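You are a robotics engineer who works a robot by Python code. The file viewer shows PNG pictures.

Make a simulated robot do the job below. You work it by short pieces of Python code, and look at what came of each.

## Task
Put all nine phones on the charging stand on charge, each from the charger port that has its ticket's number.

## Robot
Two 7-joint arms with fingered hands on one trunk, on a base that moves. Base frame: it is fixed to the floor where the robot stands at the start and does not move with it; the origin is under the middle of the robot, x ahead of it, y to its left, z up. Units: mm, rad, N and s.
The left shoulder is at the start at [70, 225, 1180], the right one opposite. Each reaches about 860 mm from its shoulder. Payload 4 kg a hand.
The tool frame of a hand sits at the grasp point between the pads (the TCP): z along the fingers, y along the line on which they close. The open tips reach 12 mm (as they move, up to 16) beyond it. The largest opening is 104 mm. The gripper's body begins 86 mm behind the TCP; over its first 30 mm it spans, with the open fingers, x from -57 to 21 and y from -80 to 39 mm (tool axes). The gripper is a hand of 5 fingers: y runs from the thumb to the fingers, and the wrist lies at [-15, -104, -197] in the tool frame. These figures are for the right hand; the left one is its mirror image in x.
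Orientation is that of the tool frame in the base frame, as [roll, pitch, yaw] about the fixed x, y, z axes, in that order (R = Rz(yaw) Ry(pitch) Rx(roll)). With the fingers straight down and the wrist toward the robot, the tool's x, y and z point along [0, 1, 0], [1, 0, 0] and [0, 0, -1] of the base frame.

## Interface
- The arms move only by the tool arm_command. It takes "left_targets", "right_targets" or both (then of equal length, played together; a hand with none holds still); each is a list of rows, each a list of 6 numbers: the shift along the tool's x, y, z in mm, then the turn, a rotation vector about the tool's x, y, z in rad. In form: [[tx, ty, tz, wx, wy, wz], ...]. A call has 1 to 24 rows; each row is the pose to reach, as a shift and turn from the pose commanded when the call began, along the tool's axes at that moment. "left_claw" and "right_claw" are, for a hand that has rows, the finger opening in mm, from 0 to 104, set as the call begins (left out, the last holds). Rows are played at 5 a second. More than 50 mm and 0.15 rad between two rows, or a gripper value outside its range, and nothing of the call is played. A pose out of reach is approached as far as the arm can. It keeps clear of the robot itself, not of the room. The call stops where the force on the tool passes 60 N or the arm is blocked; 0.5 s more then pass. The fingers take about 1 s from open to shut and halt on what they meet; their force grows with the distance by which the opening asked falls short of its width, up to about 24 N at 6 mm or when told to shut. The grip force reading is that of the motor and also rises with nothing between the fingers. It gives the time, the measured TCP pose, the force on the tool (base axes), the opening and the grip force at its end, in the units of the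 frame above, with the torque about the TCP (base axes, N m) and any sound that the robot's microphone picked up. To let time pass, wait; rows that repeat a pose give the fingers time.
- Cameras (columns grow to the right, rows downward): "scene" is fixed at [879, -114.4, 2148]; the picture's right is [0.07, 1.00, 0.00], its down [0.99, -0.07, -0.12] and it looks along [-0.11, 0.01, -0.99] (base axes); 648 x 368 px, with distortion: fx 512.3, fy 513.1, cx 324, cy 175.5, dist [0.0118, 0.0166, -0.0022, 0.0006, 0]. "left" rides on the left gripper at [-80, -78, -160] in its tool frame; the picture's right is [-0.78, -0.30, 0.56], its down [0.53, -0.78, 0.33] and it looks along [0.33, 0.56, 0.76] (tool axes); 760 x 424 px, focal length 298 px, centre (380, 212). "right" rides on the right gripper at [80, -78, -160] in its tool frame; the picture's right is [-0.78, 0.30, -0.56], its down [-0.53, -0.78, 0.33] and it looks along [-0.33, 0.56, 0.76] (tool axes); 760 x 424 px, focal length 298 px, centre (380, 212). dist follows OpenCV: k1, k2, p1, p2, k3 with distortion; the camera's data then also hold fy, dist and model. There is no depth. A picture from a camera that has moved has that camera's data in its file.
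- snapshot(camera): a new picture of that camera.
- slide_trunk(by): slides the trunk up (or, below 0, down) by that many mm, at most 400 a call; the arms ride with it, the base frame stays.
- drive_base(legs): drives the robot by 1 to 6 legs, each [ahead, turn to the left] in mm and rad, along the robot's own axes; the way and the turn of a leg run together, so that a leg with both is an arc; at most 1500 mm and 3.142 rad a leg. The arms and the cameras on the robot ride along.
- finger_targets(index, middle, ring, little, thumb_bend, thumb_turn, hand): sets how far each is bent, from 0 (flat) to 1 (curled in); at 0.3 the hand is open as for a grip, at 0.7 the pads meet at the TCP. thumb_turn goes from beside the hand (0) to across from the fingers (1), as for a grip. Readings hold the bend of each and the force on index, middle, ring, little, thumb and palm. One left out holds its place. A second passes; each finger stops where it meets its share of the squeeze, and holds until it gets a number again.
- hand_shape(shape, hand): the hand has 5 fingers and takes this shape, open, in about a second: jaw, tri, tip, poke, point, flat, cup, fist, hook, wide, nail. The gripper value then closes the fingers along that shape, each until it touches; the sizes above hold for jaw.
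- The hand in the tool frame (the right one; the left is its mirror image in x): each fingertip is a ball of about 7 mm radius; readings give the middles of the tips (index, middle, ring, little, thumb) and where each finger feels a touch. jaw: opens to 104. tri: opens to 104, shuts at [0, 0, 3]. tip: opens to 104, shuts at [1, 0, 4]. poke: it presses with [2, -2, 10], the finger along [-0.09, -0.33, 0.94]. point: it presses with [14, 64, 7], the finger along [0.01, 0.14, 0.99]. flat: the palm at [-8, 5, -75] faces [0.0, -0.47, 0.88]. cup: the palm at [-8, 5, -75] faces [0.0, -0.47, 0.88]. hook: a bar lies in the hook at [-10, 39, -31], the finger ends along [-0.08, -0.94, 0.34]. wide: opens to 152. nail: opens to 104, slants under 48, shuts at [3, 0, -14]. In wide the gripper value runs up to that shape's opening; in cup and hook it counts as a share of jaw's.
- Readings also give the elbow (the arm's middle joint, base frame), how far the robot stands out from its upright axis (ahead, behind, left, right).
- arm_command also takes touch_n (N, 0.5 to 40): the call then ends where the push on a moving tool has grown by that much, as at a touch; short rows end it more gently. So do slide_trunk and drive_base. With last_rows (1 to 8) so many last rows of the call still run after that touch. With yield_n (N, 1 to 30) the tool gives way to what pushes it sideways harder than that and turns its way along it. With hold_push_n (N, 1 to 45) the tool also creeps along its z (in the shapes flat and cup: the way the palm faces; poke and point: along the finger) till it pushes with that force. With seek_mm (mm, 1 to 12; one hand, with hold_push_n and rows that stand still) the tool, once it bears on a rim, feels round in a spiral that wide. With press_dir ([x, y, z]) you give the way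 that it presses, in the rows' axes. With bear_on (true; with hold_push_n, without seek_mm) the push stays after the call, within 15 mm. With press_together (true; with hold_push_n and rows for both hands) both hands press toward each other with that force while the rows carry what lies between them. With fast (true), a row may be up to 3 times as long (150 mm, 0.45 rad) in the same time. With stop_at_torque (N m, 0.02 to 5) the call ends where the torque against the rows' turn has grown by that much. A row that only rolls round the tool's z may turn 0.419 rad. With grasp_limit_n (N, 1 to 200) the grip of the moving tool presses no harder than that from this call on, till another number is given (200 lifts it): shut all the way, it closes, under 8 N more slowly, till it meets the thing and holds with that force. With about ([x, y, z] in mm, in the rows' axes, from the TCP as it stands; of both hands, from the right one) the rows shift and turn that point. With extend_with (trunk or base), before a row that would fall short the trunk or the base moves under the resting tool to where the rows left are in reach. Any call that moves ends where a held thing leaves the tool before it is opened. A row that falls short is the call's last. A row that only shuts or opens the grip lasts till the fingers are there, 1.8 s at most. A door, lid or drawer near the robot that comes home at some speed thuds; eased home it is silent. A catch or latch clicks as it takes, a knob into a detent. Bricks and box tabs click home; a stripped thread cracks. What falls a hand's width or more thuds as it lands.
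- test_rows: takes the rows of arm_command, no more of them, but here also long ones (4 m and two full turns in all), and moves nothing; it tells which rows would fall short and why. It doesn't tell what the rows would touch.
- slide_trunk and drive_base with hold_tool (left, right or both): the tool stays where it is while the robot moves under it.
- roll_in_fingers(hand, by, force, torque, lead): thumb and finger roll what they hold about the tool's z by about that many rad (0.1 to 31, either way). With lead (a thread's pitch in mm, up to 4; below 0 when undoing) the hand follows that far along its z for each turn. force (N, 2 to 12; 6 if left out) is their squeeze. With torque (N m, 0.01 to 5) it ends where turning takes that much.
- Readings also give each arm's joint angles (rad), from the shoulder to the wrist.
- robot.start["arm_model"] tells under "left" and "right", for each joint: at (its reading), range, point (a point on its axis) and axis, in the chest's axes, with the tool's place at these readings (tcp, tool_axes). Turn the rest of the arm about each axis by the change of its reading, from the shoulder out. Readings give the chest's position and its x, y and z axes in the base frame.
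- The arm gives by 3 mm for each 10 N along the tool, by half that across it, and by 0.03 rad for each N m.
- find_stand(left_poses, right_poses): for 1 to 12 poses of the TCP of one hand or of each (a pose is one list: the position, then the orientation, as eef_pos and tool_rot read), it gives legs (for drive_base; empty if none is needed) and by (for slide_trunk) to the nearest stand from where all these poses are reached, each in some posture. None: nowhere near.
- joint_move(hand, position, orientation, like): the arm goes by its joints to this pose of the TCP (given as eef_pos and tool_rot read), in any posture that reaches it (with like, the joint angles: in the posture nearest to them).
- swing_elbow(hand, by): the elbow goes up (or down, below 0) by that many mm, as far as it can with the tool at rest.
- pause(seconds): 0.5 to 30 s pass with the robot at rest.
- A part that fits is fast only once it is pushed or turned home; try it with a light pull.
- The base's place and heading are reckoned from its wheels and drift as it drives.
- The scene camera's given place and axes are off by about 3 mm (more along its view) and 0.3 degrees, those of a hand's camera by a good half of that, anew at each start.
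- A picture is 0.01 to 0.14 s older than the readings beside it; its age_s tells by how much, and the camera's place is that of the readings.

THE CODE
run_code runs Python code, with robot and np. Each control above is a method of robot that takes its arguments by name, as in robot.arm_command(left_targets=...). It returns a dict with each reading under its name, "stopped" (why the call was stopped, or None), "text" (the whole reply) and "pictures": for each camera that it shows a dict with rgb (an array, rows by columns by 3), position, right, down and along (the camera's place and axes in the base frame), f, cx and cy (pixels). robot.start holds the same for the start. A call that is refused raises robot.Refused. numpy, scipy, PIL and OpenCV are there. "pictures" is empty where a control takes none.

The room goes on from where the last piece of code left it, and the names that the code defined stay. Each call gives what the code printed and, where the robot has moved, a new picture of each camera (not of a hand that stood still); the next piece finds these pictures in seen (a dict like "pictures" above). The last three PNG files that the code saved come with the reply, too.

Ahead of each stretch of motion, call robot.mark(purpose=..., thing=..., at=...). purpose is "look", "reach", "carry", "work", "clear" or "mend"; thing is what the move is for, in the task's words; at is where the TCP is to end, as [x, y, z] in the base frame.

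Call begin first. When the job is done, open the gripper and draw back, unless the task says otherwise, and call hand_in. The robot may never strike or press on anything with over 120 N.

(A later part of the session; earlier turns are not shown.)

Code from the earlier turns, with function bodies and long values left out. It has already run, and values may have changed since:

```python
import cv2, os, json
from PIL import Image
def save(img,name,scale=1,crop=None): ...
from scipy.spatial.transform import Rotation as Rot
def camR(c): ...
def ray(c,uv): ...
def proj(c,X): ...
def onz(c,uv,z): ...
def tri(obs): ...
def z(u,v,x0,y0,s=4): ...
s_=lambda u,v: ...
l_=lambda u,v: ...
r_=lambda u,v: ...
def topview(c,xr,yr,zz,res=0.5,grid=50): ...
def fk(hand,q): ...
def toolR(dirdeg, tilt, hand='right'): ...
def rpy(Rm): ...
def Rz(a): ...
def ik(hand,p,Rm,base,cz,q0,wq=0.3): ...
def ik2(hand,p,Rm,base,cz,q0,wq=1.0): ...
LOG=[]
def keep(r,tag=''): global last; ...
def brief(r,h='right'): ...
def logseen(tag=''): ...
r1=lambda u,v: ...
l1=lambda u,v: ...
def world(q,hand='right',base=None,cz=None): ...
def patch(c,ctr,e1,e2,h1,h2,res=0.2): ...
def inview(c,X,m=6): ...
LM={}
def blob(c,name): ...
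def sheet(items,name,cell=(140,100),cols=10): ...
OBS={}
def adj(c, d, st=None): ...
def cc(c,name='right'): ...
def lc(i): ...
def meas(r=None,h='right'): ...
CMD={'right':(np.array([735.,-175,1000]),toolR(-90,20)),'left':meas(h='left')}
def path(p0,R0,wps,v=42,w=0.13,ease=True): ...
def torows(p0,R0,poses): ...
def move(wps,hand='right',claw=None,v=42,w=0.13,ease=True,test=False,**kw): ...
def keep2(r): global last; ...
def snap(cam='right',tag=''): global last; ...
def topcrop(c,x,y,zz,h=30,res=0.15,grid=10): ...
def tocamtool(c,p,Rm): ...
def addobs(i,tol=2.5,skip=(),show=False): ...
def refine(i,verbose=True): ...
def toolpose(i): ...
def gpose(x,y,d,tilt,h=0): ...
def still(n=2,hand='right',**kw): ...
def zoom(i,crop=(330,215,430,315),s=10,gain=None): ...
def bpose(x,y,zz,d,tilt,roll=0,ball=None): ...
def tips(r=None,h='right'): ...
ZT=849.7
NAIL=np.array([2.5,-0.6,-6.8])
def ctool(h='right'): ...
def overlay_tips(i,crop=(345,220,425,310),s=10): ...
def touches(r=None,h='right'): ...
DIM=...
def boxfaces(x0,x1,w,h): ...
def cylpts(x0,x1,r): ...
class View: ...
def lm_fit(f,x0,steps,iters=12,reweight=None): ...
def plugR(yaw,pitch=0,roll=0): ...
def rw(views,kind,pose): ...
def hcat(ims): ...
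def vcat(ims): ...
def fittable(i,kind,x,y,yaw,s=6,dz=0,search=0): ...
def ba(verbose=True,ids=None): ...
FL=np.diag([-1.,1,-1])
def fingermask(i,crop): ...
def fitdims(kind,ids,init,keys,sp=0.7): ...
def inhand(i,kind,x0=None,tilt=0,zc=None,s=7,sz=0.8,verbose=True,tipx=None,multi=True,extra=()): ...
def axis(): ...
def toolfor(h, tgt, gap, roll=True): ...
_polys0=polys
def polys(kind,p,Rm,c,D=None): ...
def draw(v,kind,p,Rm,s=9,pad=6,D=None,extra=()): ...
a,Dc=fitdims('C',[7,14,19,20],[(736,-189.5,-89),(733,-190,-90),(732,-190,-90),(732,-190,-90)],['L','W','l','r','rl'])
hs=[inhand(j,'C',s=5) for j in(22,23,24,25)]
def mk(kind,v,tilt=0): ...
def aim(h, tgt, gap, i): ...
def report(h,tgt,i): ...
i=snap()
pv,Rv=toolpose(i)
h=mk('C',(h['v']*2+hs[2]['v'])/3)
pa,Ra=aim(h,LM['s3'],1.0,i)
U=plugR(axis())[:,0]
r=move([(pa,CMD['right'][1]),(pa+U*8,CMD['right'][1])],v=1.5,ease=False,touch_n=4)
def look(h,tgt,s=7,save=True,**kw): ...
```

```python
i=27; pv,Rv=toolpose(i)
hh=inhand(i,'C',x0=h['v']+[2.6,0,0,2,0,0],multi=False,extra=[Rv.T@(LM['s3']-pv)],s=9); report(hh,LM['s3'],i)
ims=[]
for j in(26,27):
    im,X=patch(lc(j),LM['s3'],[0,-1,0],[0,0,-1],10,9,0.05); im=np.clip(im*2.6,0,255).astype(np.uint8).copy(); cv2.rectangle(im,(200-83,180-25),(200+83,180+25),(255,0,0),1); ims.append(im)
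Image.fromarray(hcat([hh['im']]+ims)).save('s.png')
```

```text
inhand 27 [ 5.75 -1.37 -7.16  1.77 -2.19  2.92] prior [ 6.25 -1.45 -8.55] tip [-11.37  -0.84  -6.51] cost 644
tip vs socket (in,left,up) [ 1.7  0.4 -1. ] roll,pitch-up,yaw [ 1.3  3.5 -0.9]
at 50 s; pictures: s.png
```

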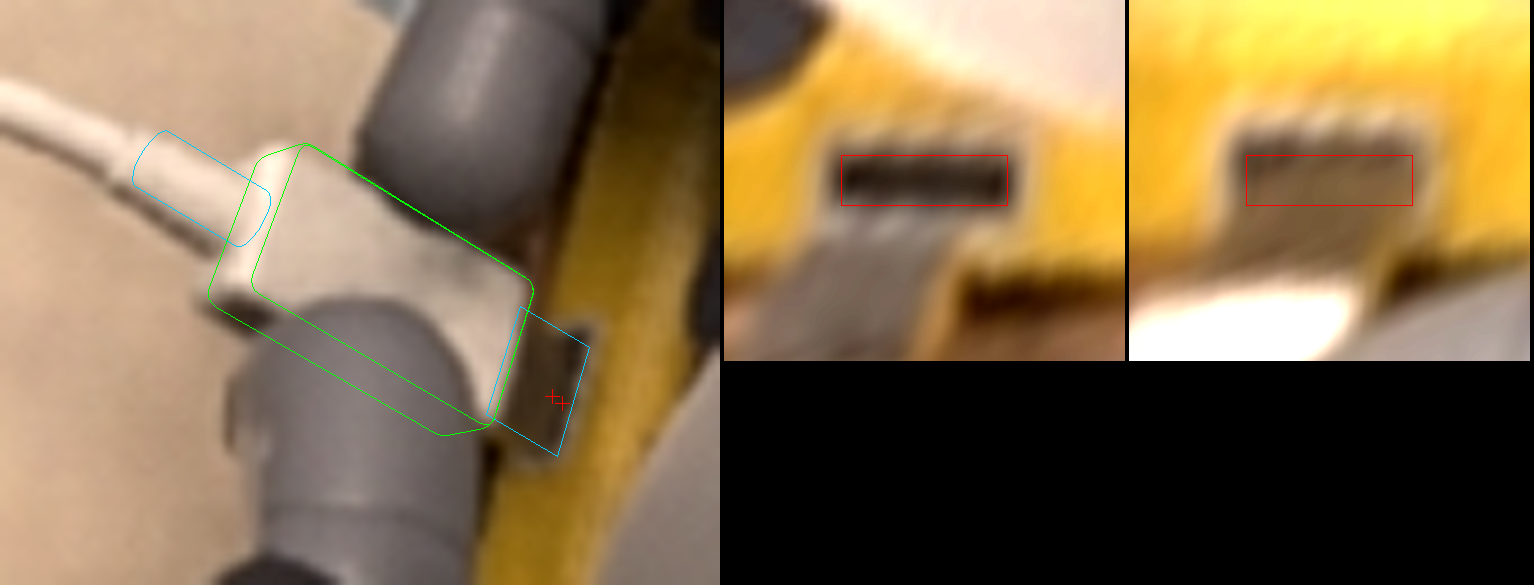

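```python
def extra_text(r):
    keys=[k for k in r if k not in('text','pictures')]
    return [l for l in r['text'].split('\n') if not l.startswith(('left_','right_','time','trunk','robot x','stands','chest','right joints','left joints'))]
pd=(CMD['right'][1].T@U).round(4).tolist()
r=still(3,hold_push_n=8,press_dir=pd,seek_mm=2); tips(); touches(); print(extra_text(r))
h2=look(hh,LM['s3'])
```

```text
t 53.1 stop stopped in row 3 (right hand): it sank and bears again, or is held from two sides; the commanded pose is now the measured one pos [842.8, 284.6, 895.4] rot [-3.111, 0.094, 3.092] F [-2.8, -0.2, -0.5] w 6.3 gf 12.2 ff [10.4, 0.0, 0.0, 0.1, 11.0, 0.1]
tips tool [  4.7   8.9 -14. ] [  6.6 -12.8 -14.2] world [837.3 294.2 908.6] [834.3 272.6 909.3]
touch [(0, [0.2, 3.8, -8.7], [842.0, 288.7, 903.9]), (4, [1.8, -8.7, -7.7], [839.8, 276.3, 903.2])]
['the right tool went since the first touch: [5.3, 0.7, -0.4]', 'stopped in row 3 (right hand): it sank and bears again, or is held from two sides; the commanded pose is now the measured one']
pic 28 ['s1'] shift [1.6 1.1 1.3] rot [ 0.2  0.5 -0.3] rms 0.05
inhand 28 [ 5.28 -1.75 -3.4   3.31 -6.18 26.16] prior [ 5.65 -1.55 -8.7 ] tip [-11.73  -0.77  -1.55] cost 1184
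tip vs socket (in,left,up) [ 9.8  1.2 -8.5] roll,pitch-up,yaw [24.2 -0.7  0.7]
at 53 s; pictures: scene, right, s.png
```

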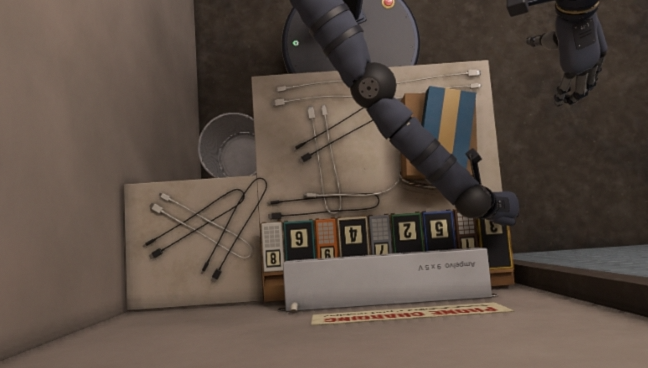

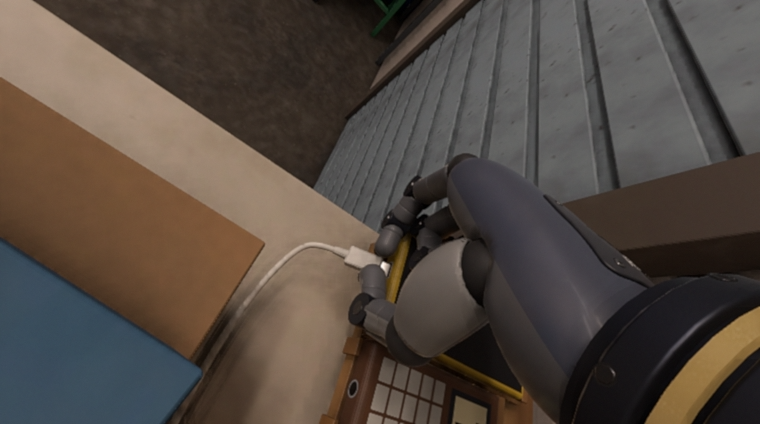

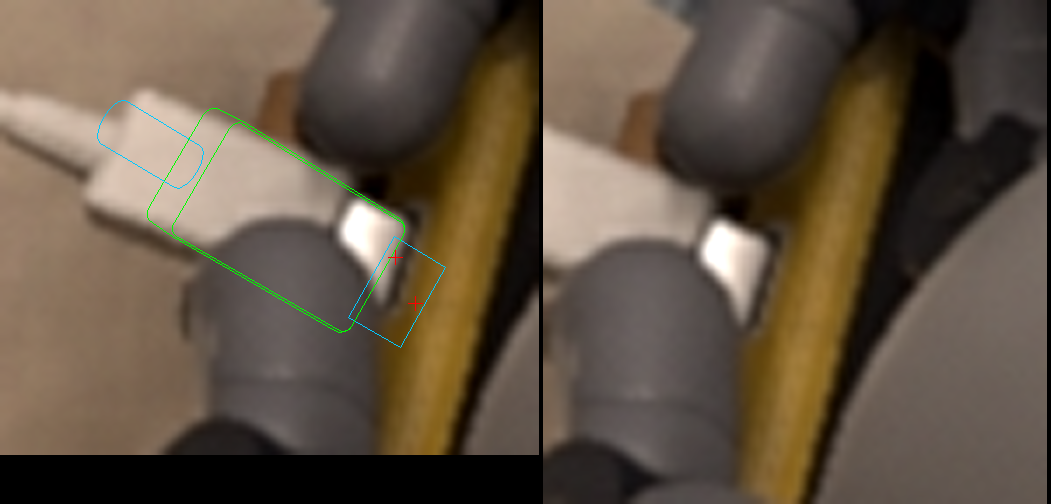

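```python
i=28; pv,Rv=toolpose(i); print(pv,CMD['right'][0])
def inhand_free(i,kind,x0,tilt=0,sg=(4,2,2,12,15,8),s=8,extra=()):
    ct=ctool(); ct['rgb']=LOG[i]['c']['rgb']; Rb=Rot.from_euler('y',np.radians(tilt)).as_matrix()@FL
    pose=lambda v:(v[:3],Rb@plugR(v[3],v[4],v[5])); x0=np.array(x0,float); v=x0.copy()
    for sig in(1.3,.75):
        w=View(i,ct,kind,*pose(v),sig=sig); f=lambda u:np.r_[w.res(kind,*pose(u)).ravel()/14,(u-x0)/sg]
        v,cost=lm_fit(f,v,[.2,.2,.2,1,1,1.5])
    n=mk(kind,v,tilt); n['im']=draw(w,kind,n['p'],n['R'],s=s,extra=[n['tip']]+list(extra)); print('free',v,'tip',n['tip'],round(cost)); return n
ims=[]
for x0 in([13,-1,-8,0,0,0],[13,-2,-8,-5,12,-10]):
    n=inhand_free(i,'C',x0,extra=[Rv.T@(LM['s3']-pv)]); report(n,LM['s3'],i); ims.append(n['im'])
Image.fromarray(vcat([hcat(ims),zoom(i,(325,228,425,298),12)])).save('s.png')
```

```text
[843.79 286.3  895.41] [842.8 284.6 895.4]
free [ 11.16   1.32  -1.27  -5.94  19.31 -37.7 ] tip [-4.93 -0.36 -6.94] 2558
tip vs socket (in,left,up) [ 2.5  2.1 -3.8] roll,pitch-up,yaw [-38.9  25.   -8. ]
free [ 12.11   0.32  -3.05  -5.18  17.89 -36.63] tip [-4.14 -1.16 -8.31] 2821
tip vs socket (in,left,up) [ 1.6  1.4 -2.5] roll,pitch-up,yaw [-37.9  23.6  -7.2]
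at 53 s; pictures: s.png
```

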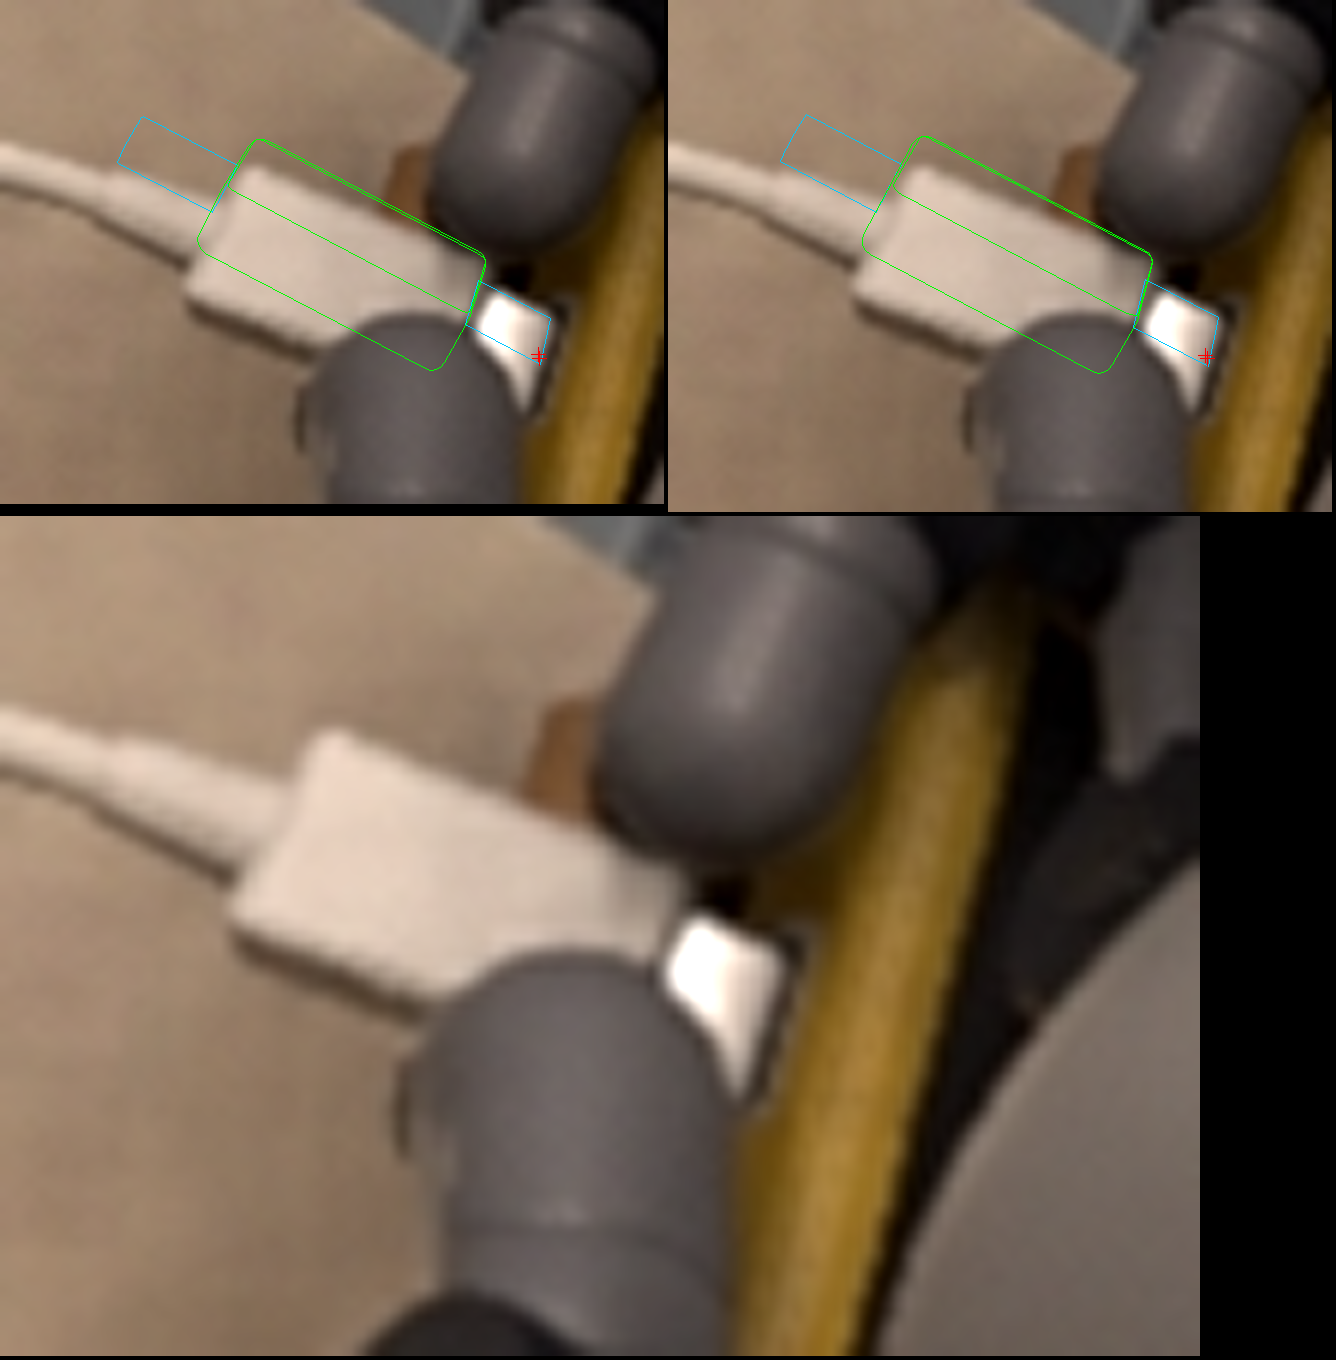

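```python
print('brown far-left',tri([(lc(25),(326,274)),(lc(28),(264,242)),(lc(5),(517,213))]))
print('brown far-right',tri([(lc(24),(333,205)),(lc(4),(222.5,175)),(lc(1),(153,24)),(lc(5),(656,194))]))
print('blue far-left',tri([(lc(25),(349,401)),(lc(28),(203,371)),(lc(5),(538,202))]))
print('blue far-right',tri([(lc(24),(351,113)),(lc(4),(205.5,154.5)),(lc(5),(643,198))]))
print('brown near-left',onz(lc(5),(532,349),930),'near-right',onz(lc(5),(707,362),930),'blue near',onz(lc(5),(536,341),980),onz(lc(5),(653,364),980))
print('fingers',last['right_fingertips'])
```

```text
brown far-left (array([765.2 , 249.81, 944.43]), [[2.4, 0.6], [-1.6, 1.6], [-0.3, 0.5]])
brown far-right (array([752.88,  82.47, 939.94]), [[-1.6, 0.3], [0.1, -0.1], [-0.3, -0.2], [-0.2, -0.4]])
blue far-left (array([758.81, 213.31, 985.97]), [[2.8, -4.5], [1.4, -0.5], [0.9, 0.1]])
blue far-right (array([733.54, 105.29, 985.06]), [[6.0, -0.3], [-0.2, 1.5], [-0.1, 0.8]])
brown near-left [569.06 268.82 930.  ] near-right [556.06  96.91 930.  ] blue near [579.13 254.42 980.  ] [555.67 147.73 980.  ]
fingers [[4.7, 8.9, -14.0], [-9.1, -2.4, -59.2], [-24.8, -3.7, -64.6], [-36.9, -4.7, -70.4], [6.6, -12.8, -14.2]]
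at 53 s; pictures: none, as the robot has not moved
```

```python
robot.mark(purpose='mend',thing='white cable, phone plug',at=[705,-20,845])
p0,R0=CMD['right']
r=move([(p0+[-22,0,2],R0)],v=12)
if not r['stopped']:
    r=move([((808,180,912),toolR(0,0)),((785,45,912),toolR(-15,0)),((715,-15,880),toolR(-55,0)),((708,-20,862),toolR(-60,0))],v=30); tips(); touches()
i=snap(); Image.fromarray(zoom(i,(325,228,425,298),8)).save('s.png')
```

```text
t 54.2 stop None pos [820.4, 283.6, 897.9] rot [-3.113, 0.096, 3.091] F [0.7, -0.6, 0.6] w 6.5 gf 12.3 ff [10.1, 0.1, 0.0, 0.0, 10.9, 0.0]
t 57.8 stop None pos [709.6, -21.5, 860.4] rot [3.14, -0.004, 2.099] F [0.7, 0.5, -0.5] w 5.7 gf 11.9 ff [10.9, 0.1, 0.0, 0.1, 10.9, 0.0]
tips tool [  5.    9.6 -12.9] [  2.6 -13.3 -15. ] world [715.4 -12.4 873.3] [696.8 -26.  875.4]
touch [(0, [-0.1, 4.6, -7.2], [713.6, -19.3, 867.6]), (4, [0.9, -8.8, -7.2], [701.6, -25.2, 867.6])]
at 58 s; pictures: scene, right, s.png
```

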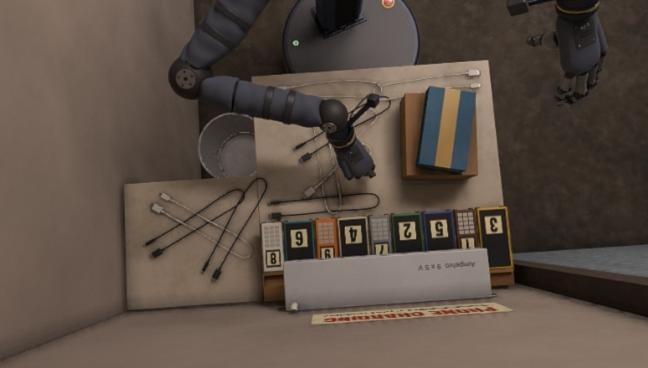

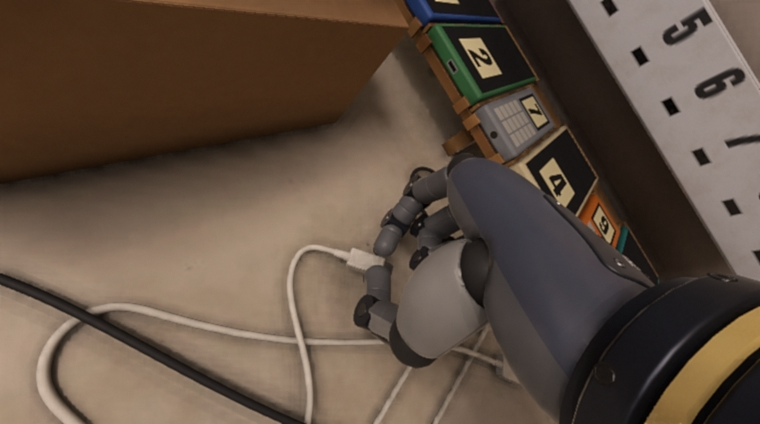

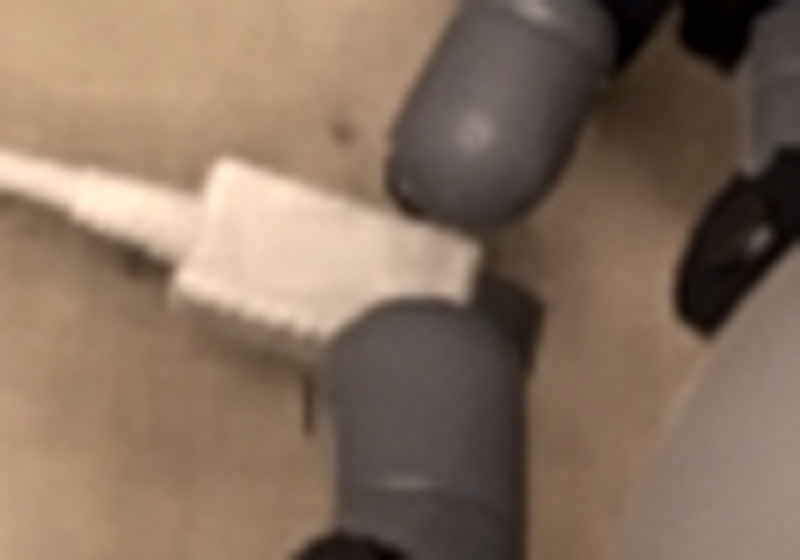

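```python
p0,R0=CMD['right']
r=move([(p0+[0,0,-21],R0)],v=4,ease=False,touch_n=2.5); tips(); touches()
p0,R0=CMD['right']
r=move([(p0+[0,0,1.5],R0)],claw=19,v=0.7,ease=False); tips(); touches()
i=snap(); print(addobs(i,tol=9)); refine(i); print(toolpose(i)[0])
Image.fromarray(topcrop(lc(i),705,-15,856,h=40)).save('s.png')
```

```text
t 59.5 stop stopped in row 6 (right hand): the force on the tool changed by as much as was asked; the commanded pose now lies on the row's line, as far along as the tool got pos [709.5, -20.8, 847.7] rot [-3.14, -0.004, 2.094] F [-0.6, 0.4, 0.3] w 6.6 gf 12.3 ff [10.4, 0.0, 0.1, 0.0, 11.0, 0.0]
tips tool [  3.6   8.7 -14. ] [  2.6 -13.3 -15. ] world [715.3 -13.4 861.7] [696.7 -25.2 862.7]
touch [(0, [1.6, 4.2, -8.2], [712.4, -17.3, 855.9]), (4, [0.3, -8.8, -8.7], [701.8, -25.0, 856.4])]
t 61.2 stop None pos [708.4, -20.7, 848.9] rot [3.141, -0.001, 2.093] F [-0.4, 0.0, -0.4] w 18.7 gf 0.0 ff [0.1, 0.0, 0.1, 0.0, 0.0, 0.0]
tips tool [  3.   17.4 -13. ] [  2.7 -17.4 -14.6] world [722.   -9.4 861.9] [692.  -27.1 863.5]
touch None
['p5', 'p6', 'p7', 't9', 's7', 't7', 's2', 't2']
pic 30 ['p5', 'p6', 'p7', 't9', 's7', 't7', 's2', 't2'] shift [ 1.5  0.  -0.5] rot [-0.2  0.3 -1.3] rms 0.11
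[710.01 -19.74 847.55]
at 61 s; pictures: scene, right, s.png
```

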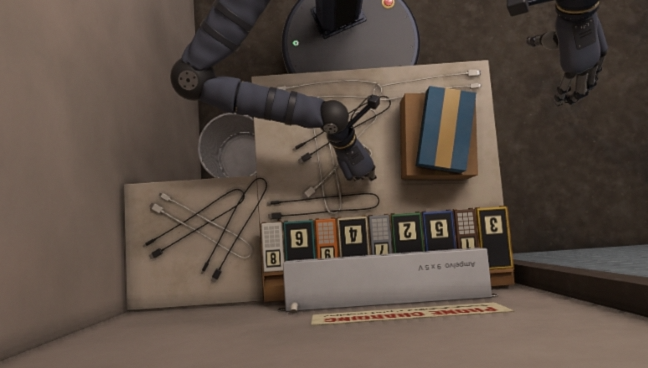

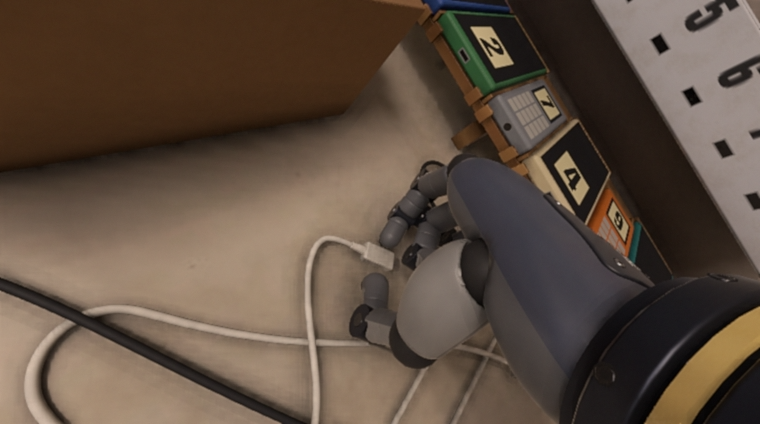

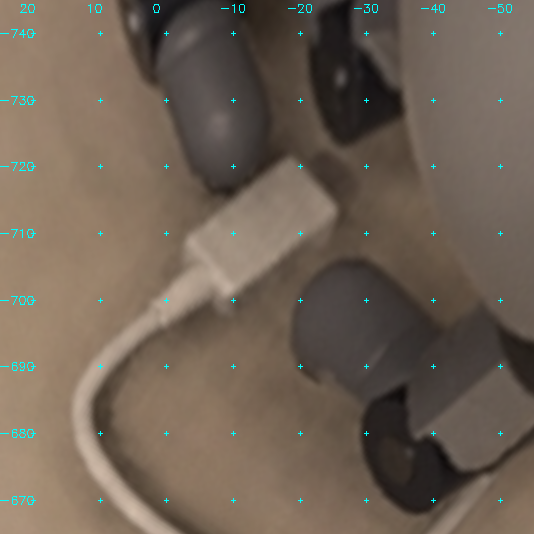

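```python
v,im=fittable(i,'C',711,-14.5,-52); print(v)
def gpose(x,y,d,tilt,h=0,back=0,side=0,roll=1.0):
    a=np.radians(d); dv=np.array([np.cos(a),np.sin(a),0]); lv=np.array([-dv[1],dv[0],0])
    Rm=Rot.from_rotvec(np.radians(roll)*dv).as_matrix()@toolR(d,tilt)
    return np.array([x,y,ZT+h])-back*dv+side*lv-Rm@NAIL,Rm
NAIL=np.array([2.8,-0.8,-6.4])
off=toolpose(i)[0]-CMD['right'][0]; print('off',off)
pg,Rg=gpose(v[0],v[1],v[2],0,back=2.0)
pg[:2]-=off[:2]
r=move([(pg+[0,0,3],Rg),(pg+[0,0,-4],Rg)],v=3,ease=False,touch_n=2.5); tips(); touches()
r=still(2,hold_push_n=3); tips(); touches()
r=still(3,hold_push_n=3,right_claw=0,grasp_limit_n=5); tips(); touches()
ia=snap()
r=still(3,hold_push_n=3,right_claw=0,grasp_limit_n=22); tips(); touches()
ib=snap(); Image.fromarray(hcat([im]+[zoom(j,(345,225,425,305),7) for j in (ia,ib)])).save('s.png')
```

```text
[711.7  -14.07 -52.46]
off [ 0.51  1.06 -1.65]
t 62.8 stop stopped in row 5 (right hand): the force on the tool changed by as much as was asked; the commanded pose now lies on the row's line, as far along as the tool got pos [713.0, -15.6, 842.7] rot [3.124, 0.002, 2.226] F [0.4, 0.0, 0.3] w 19.7 gf 0.1 ff [0.2, 0.0, 0.0, 0.0, 0.4, 0.1]
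tips tool [  3.6  17.4 -14. ] [  2.7 -17.4 -14.6] world [724.4  -2.3 857. ] [697.3 -24.2 857. ]
touch [(4, [2.6, -17.7, -7.2], [697.3, -24.4, 849.6])]
t 63.8 stop None pos [712.9, -15.4, 842.7] rot [3.121, 0.001, 2.224] F [0.1, 0.0, 4.8] w 18.6 gf 0.0 ff [2.2, 0.1, 0.0, 0.0, 2.6, 0.0]
tips tool [  3.   17.  -13.5] [  2.2 -18.  -14.3] world [724.3  -2.8 856.5] [697.  -24.8 856.6]
touch [(0, [5.3, 11.6, -7.2], [718.8, -4.2, 850.1]), (4, [1.7, -17.8, -7.0], [697.6, -24.9, 849.3])]
t 64.9 stop None pos [712.5, -13.8, 843.2] rot [3.123, 0.001, 2.224] F [0.5, -0.5, 2.1] w 10.3 gf 4.7 ff [5.3, 0.0, 0.1, 0.1, 2.9, 0.0]
tips tool [  4.6  10.  -13.9] [  3.3 -12.7 -15.8] world [717.4  -4.2 857.3] [700.2 -19.1 858.8]
touch [(0, [3.6, 9.0, -9.4], [717.3, -5.6, 852.8]), (4, [4.0, -7.2, -15.3], [704.1, -15.2, 858.4])]
t 65.9 stop None pos [712.6, -13.9, 843.7] rot [3.121, 0.001, 2.224] F [0.8, -0.9, 4.1] w 7.6 gf 21.9 ff [20.5, 0.1, 0.0, 0.1, 17.9, 0.0]
tips tool [  5.5  10.7 -13.4] [  4.  -12.8 -15.2] world [717.5  -3.2 857.3] [699.7 -18.7 858.6]
touch [(0, [1.7, 6.1, -9.0], [716.3, -8.9, 852.8]), (4, [2.6, -7.1, -10.2], [705.2, -16.3, 853.7])]
at 66 s; pictures: scene, right, s.png
```

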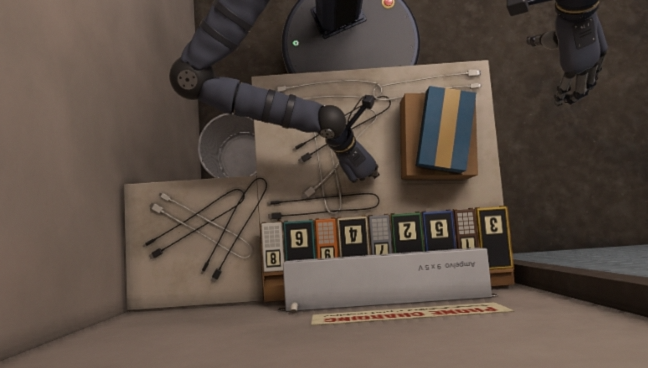

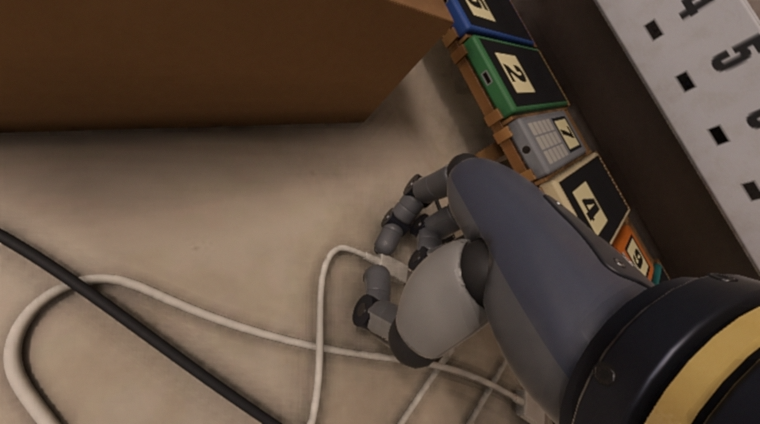

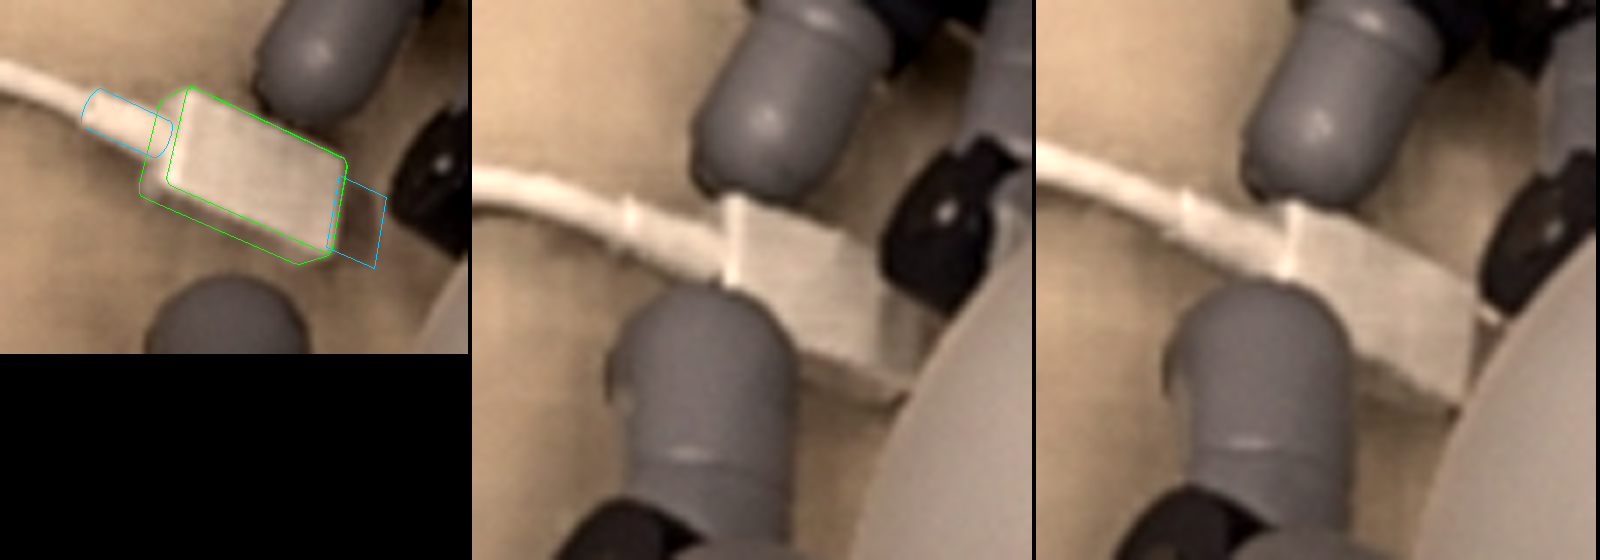

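```python
p0,R0=CMD['right']; fw=-R0[:,0]
r=move([(p0+[0,0,1.5],R0)],claw=16,v=1,ease=False)
r=move([(p0+[0,0,1.0]+7.0*fw+1.0*R0[:,1],Rz(np.radians(3))@R0)],v=4,ease=False); tips(); touches()
i=snap(); addobs(i,tol=9); refine(i); pv,Rv=toolpose(i)
v,im=fittable(i,'C',716,-19,-48,search=4); print(v,'in tool',Rv.T@(np.r_[v[:2],ZT+3.2]-pv),'hand dir',np.degrees(np.arctan2(-Rv[1,0],-Rv[0,0])))
Image.fromarray(hcat([im,zoom(i,(345,225,425,305),7)])).save('s.png')
```

```text
t 67.8 stop None pos [711.5, -14.9, 843.2] rot [3.124, 0.003, 2.224] F [-0.4, -0.5, 0.8] w 17.4 gf 0.0 ff [1.0, 0.0, 0.0, 0.1, 0.9, 0.0]
t 68.5 stop None pos [716.9, -20.3, 842.8] rot [3.124, 0.002, 2.279] F [-0.2, 0.5, 1.8] w 16.8 gf 0.0 ff [1.4, 0.0, 0.0, 0.0, 0.8, 0.0]
tips tool [  4.3  13.8 -13.3] [  3.5 -17.2 -15. ] world [724.4  -8.2 856.3] [701.3 -29.  857.5]
touch [(0, [6.8, 11.4, -7.6], [721.0, -7.8, 850.6]), (4, [3.5, -17.5, -6.8], [701.2, -29.1, 849.3])]
pic 33 ['p4', 'p5', 'p6', 's7', 't7', 's2', 't2'] shift [ 1.5 -0.2 -0.2] rot [-0.7  0.4 -1. ] rms 0.14
[723.79 -22.   -39.09] in tool [ -6.54   3.25 -10.8 ] hand dir -49.46113847692552
at 69 s; pictures: scene, right, s.png
```

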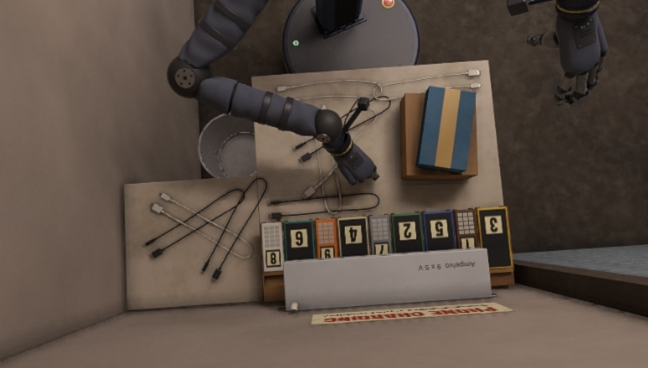

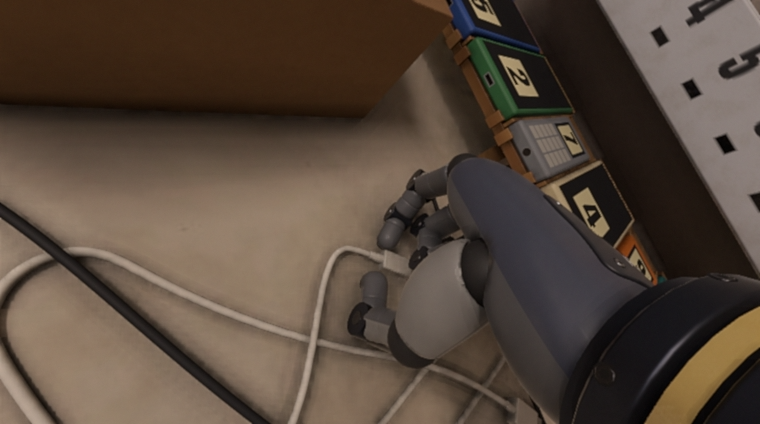

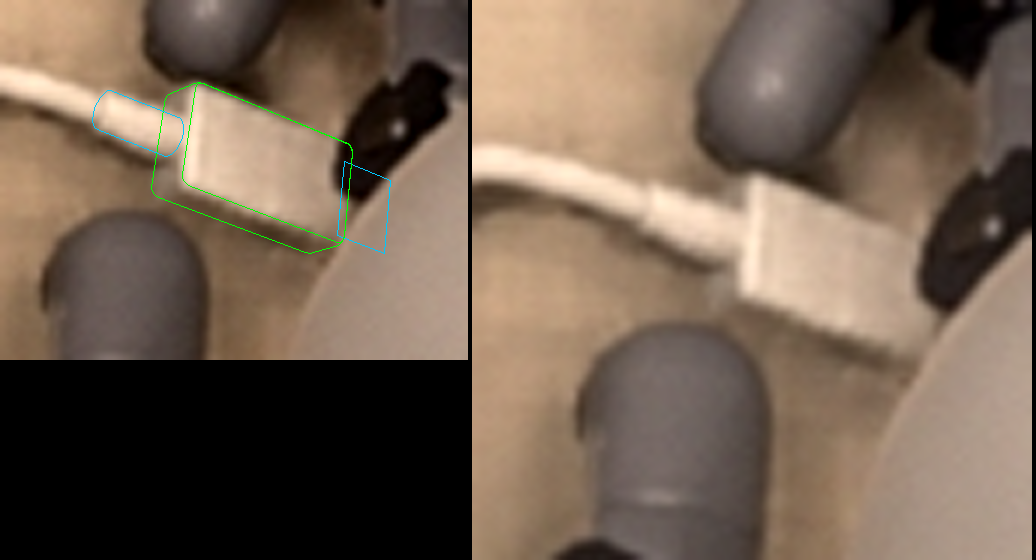

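```python
pg,Rg=gpose(724,-21,-38,0,h=10,back=1.0)
p0,R0=CMD['right']
r=move([(p0+[0,0,9]+2*R0[:,1],R0),(pg,Rg)],claw=21,v=8); tips(); touches()
def seeplug(kind,x,y,d,search=4.5,s=6):
    i=snap(); addobs(i,tol=9); refine(i); pv,Rv=toolpose(i)
    v,im=fittable(i,kind,x,y,d,search=search,s=s); off=pv-CMD['right'][0]
    print('plug',v,'in tool',(Rv.T@(np.r_[v[:2],ZT+3.2]-pv)).round(1),'hand dir',round(np.degrees(np.arctan2(-Rv[1,0],-Rv[0,0])),1),'off',off)
    Image.fromarray(hcat([im,topcrop(lc(i),v[0],v[1],ZT+6,h=55,res=0.25,grid=20)])).save('s.png')
    return v,off,i
v,off,i=seeplug('C',724,-21,-38)
```

```text
t 69.8 stop None pos [724.5, -23.1, 851.8] rot [3.128, 0.005, 2.479] F [0.0, 0.3, -0.5] w 21.7 gf 0.1 ff [0.0, 0.0, 0.1, 0.1, 0.1, 0.0]
tips tool [  2.6  18.5 -14.1] [  2.7 -18.4 -15.5] world [733.7  -7.  866.1] [710.9 -36.1 867. ]
touch None
pic 34 ['p3', 'p4', 'p5', 'p6', 't7', 's2', 't2', 's5', 't5'] shift [ 1.7  1.9 -0.7] rot [-0.5 -0.1 -0.6] rms 0.18
plug [716.99 -23.42 -33.62] in tool [ 6.9 -7.7 -2.9] hand dir -37.8 off [ 1.22 -0.14 -3.18]
at 70 s; pictures: scene, right, s.png
```

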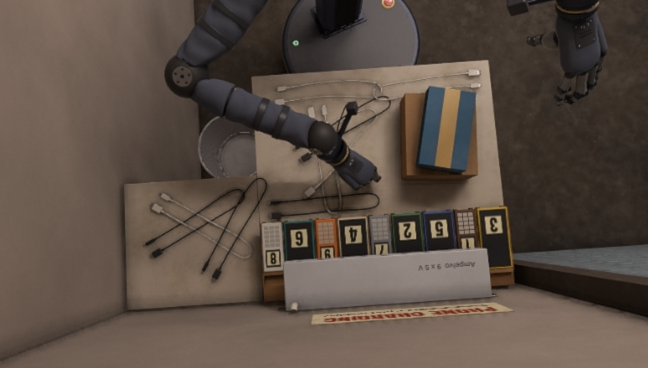

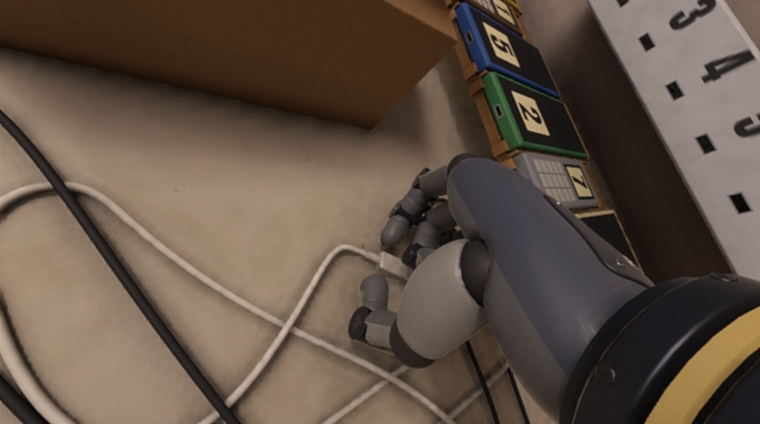

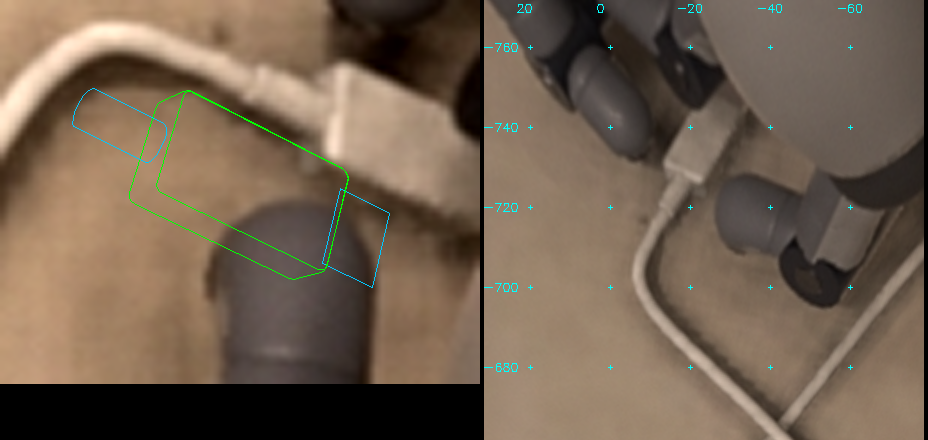

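```python
for j in (27,28):
    for k in [k for k in OBS if k[0]==j]: OBS.pop(k)
for j in (29,31,32): addobs(j,tol=9)
addobs(26,tol=9); b=blob(lc(26),'s3'); 
ba()
v0,_=fittable(34,'C',735,-24,-36,search=3); print(v0)
v,off,i=seeplug('C',*v0,search=3)
```

```text
right [0.24 1.18 1.8 ] [ 2.1 -2.  -0.4]
left [1.44 1.08 0.11] [-1.6 -0.1  1.4]
scene [-1.75  0.73 -0.83] [-1.9 -4.7  1.8]
stand {0: [0.5, -0.3, 1.7], 1: [0.0, 0.0, 0.0]} charger [933.62   4.34 994.34  45.99  -5.52]
rms {0: 0.05, 1: 0.12, 2: 0.08, 4: 0.07, 5: 0.05, 7: 0.17, 11: 0.08, 14: 0.06, 15: 0.07, 16: 0.04, 18: 0.05, 19: 0.08, 20: 0.11, 21: 0.06, 22: 0.04, 23: 0.1, 24: 0.03, 25: 0.01, 26: 0.02, 29: 0.03, 30: 0.03, 31: 0.05, 32: 0.06, 33: 0.05, 34: 0.07}
{'s8': [841.8, -247.7, 906.6], 't8': [927.2, -248.3, 913.4], 's6': [842.4, -183.0, 906.5], 't6': [884.4, -183.3, 913.5], 's9': [842.7, -118.1, 906.6], 't9': [927.8, -118.5, 913.4], 's4': [843.3, -53.2, 906.5], 't4': [885.1, -53.4, 913.5], 's7': [843.3, 11.8, 906.6], 't7': [928.5, 11.5, 913.5], 's2': [843.9, 76.8, 906.5], 't2': [885.7, 76.8, 913.4], 's5': [844.2, 152.8, 906.5], 't5': [886.3, 152.8, 913.5], 's1': [845.2, 217.3, 906.6], 't1': [929.7, 217.6, 913.4], 't3': [887.0, 282.8, 913.5], 'qB': [650.9, -170.7, 854.2], 'qA': [681.1, -154.4, 853.8]}
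[737.73 -23.82 -30.7 ]
pic 35 ['p3', 'p4', 'p5', 'p6', 't7', 's2', 't2', 's5', 't5'] shift [ 0.5  1.  -0.5] rot [-0.1 -0.3 -0.3] rms 0.07
plug [737.74 -23.84 -30.72] in tool [-10.2   6.   -2.4] hand dir -37.8 off [ 0.02 -0.96 -2.96]
at 70 s; pictures: s.png
```

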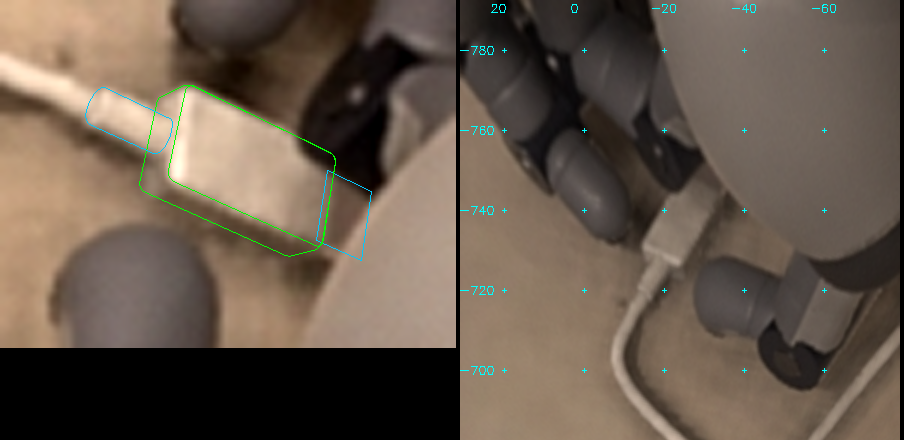

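```python
def land(v,off,tilt=0,back=1.0,side=0,h0=10,claw=None):
    pg,Rg=gpose(v[0],v[1],v[2],tilt,back=back,side=side); pg[:2]-=off[:2]
    r=move([(pg+[0,0,h0],Rg)],claw=claw,v=15)
    r=move([(pg+[0,0,-4],Rg)],v=4,ease=False,touch_n=2.5); tips(); touches()
land(v,off,back=0)
v,off,i=seeplug('C',*v,search=3)
```

```text
t 70.6 stop None pos [741.0, -23.4, 850.2] rot [3.13, 0.005, 2.615] F [-0.8, 1.2, -0.4] w 21.6 gf 0.0 ff [0.0, 0.0, 0.0, 0.0, 0.0, 0.0]
t 72.0 stop stopped in row 4 (right hand): the force on the tool changed by as much as was asked; the commanded pose now lies on the row's line, as far along as the tool got pos [739.5, -24.4, 843.5] rot [3.128, 0.004, 2.612] F [0.5, 0.8, 0.6] w 21.6 gf 0.0 ff [0.2, 0.0, 0.0, 0.0, 0.3, 0.1]
tips tool [  2.6  18.5 -14.1] [  2.7 -18.4 -15.5] world [746.5  -7.3 857.8] [727.7 -39.1 858.7]
touch [(4, [3.1, -18.0, -6.3], [727.7, -38.4, 849.5])]
pic 36 ['p2', 'p3', 'p4', 'p5', 's2', 't2', 's5', 't5', 't1'] shift [-0.8  0.7 -0.7] rot [-0.5 -0.3 -1.2] rms 0.07
plug [737.97 -23.4  -30.52] in tool [  2.   -0.7 -10.6] hand dir -30.3 off [ 0.64  0.74 -1.19]
at 72 s; pictures: scene, right, s.png
```

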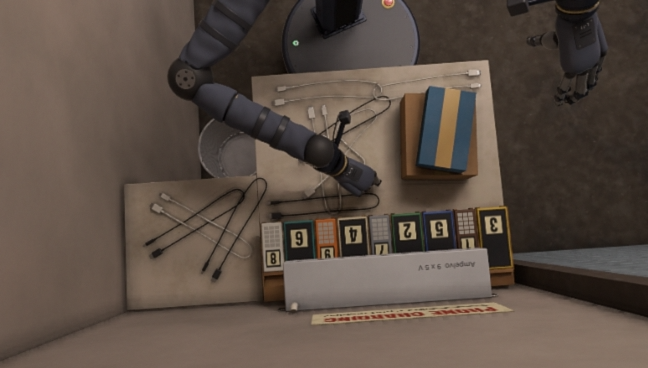

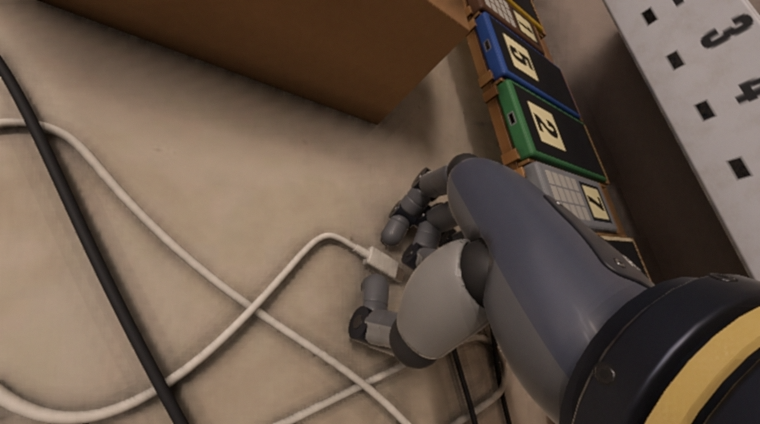

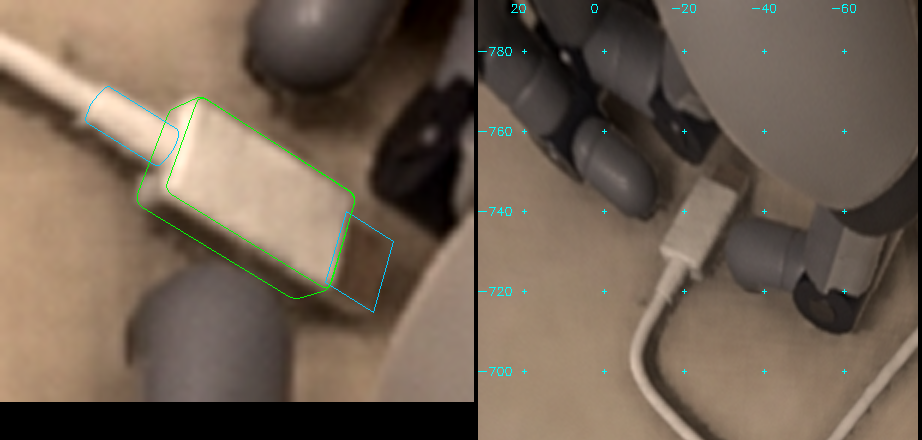

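```python
def shut(force=22,tilt=0):
    dn=(CMD['right'][1].T@[0,0,-1.]).round(4).tolist()
    r=still(2,hold_push_n=3,press_dir=dn)
    r=still(2,hold_push_n=3,press_dir=dn,right_claw=0,grasp_limit_n=5); tips(); touches()
    r=still(2,hold_push_n=3,press_dir=dn,right_claw=0,grasp_limit_n=force); tips(); touches()
    return snap()
ia=shut()
robot.mark(purpose='carry',thing='white cable, phone plug',at=[815,-53,898])
p0,R0=CMD['right']
r=move([(p0+[0,0,24],R0)],v=8,ease=False); tips(); touches()
ib=snap()
addobs(ia,tol=9); refine(ia); pv,Rv=toolpose(ia); print('flat plug z in tool',(ZT+3.2-pv[2]))
ha=inhand(ia,'C',s=6); hb=inhand(ib,'C',x0=ha['v'],multi=False,s=6)
Image.fromarray(vcat([hcat([ha['im'],hb['im']]),hcat([zoom(j,(345,225,425,305),6) for j in (ia,ib)])])).save('s.png')
```

```text
t 72.8 stop None pos [739.5, -24.3, 843.2] rot [3.128, 0.004, 2.612] F [-1.0, 0.5, 2.1] w 22.0 gf 0.2 ff [1.3, 0.0, 0.0, 0.0, 0.7, 0.0]
t 74.0 stop None pos [738.7, -24.1, 843.2] rot [3.128, 0.002, 2.612] F [0.4, 0.3, 1.6] w 10.0 gf 5.7 ff [3.9, 0.1, 0.0, 0.0, 2.5, 0.0]
tips tool [  3.3  10.  -14.9] [  2.9 -14.4 -16.2] world [740.8 -14.  858.2] [728.8 -35.2 859.2]
touch [(0, [4.7, 8.4, -13.0], [738.8, -14.6, 856.3]), (4, [3.4, -7.6, -15.8], [731.8, -29.1, 858.9])]
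t 74.8 stop None pos [738.9, -21.9, 842.9] rot [3.126, 0.004, 2.614] F [-1.0, -0.9, 4.4] w 6.7 gf 21.5 ff [21.3, 0.0, 0.0, 0.1, 20.4, 0.0]
tips tool [  4.1   9.2 -13. ] [  2.9 -12.2 -16.8] world [739.8 -12.  856. ] [730.1 -31.2 859.5]
touch [(0, [2.5, 6.5, -12.5], [739.9, -15.2, 855.5]), (4, [3.1, -6.2, -14.4], [732.9, -25.9, 857.2])]
t 76.1 stop None pos [740.4, -24.4, 863.8] rot [3.128, 0.006, 2.614] F [-0.9, -0.1, -0.2] w 5.3 gf 22.4 ff [21.0, 0.0, 0.0, 0.0, 26.1, 0.0]
tips tool [  3.2   8.5 -13.4] [  2.8 -11.3 -16.2] world [741.8 -15.6 877.3] [732.1 -32.9 879.8]
touch [(0, [0.7, 5.1, -8.1], [742.3, -19.7, 872.0]), (4, [3.2, -6.1, -11.6], [734.4, -28.2, 875.3])]
pic 37 ['p2', 'p3', 'p4', 'p5', 's2', 't2', 's5', 't5', 't1'] shift [-0.6 -0.2 -0.6] rot [ 0.1 -0.2  0.5] rms 0.06
flat plug z in tool 10.712775591450736
inhand 37 [  2.29  -1.42 -11.72  -0.43  -2.4  -11.01] prior [ 3.5 -1.1 -9.5] tip [-14.83  -1.55 -11.  ] cost 314
inhand 38 [  1.79  -0.53  -9.49  -2.12  -0.37 -24.42] prior [ 3.  -1.  -9.4] tip [-15.34  -1.16  -9.38] cost 238
at 76 s; pictures: scene, right, s.png
```

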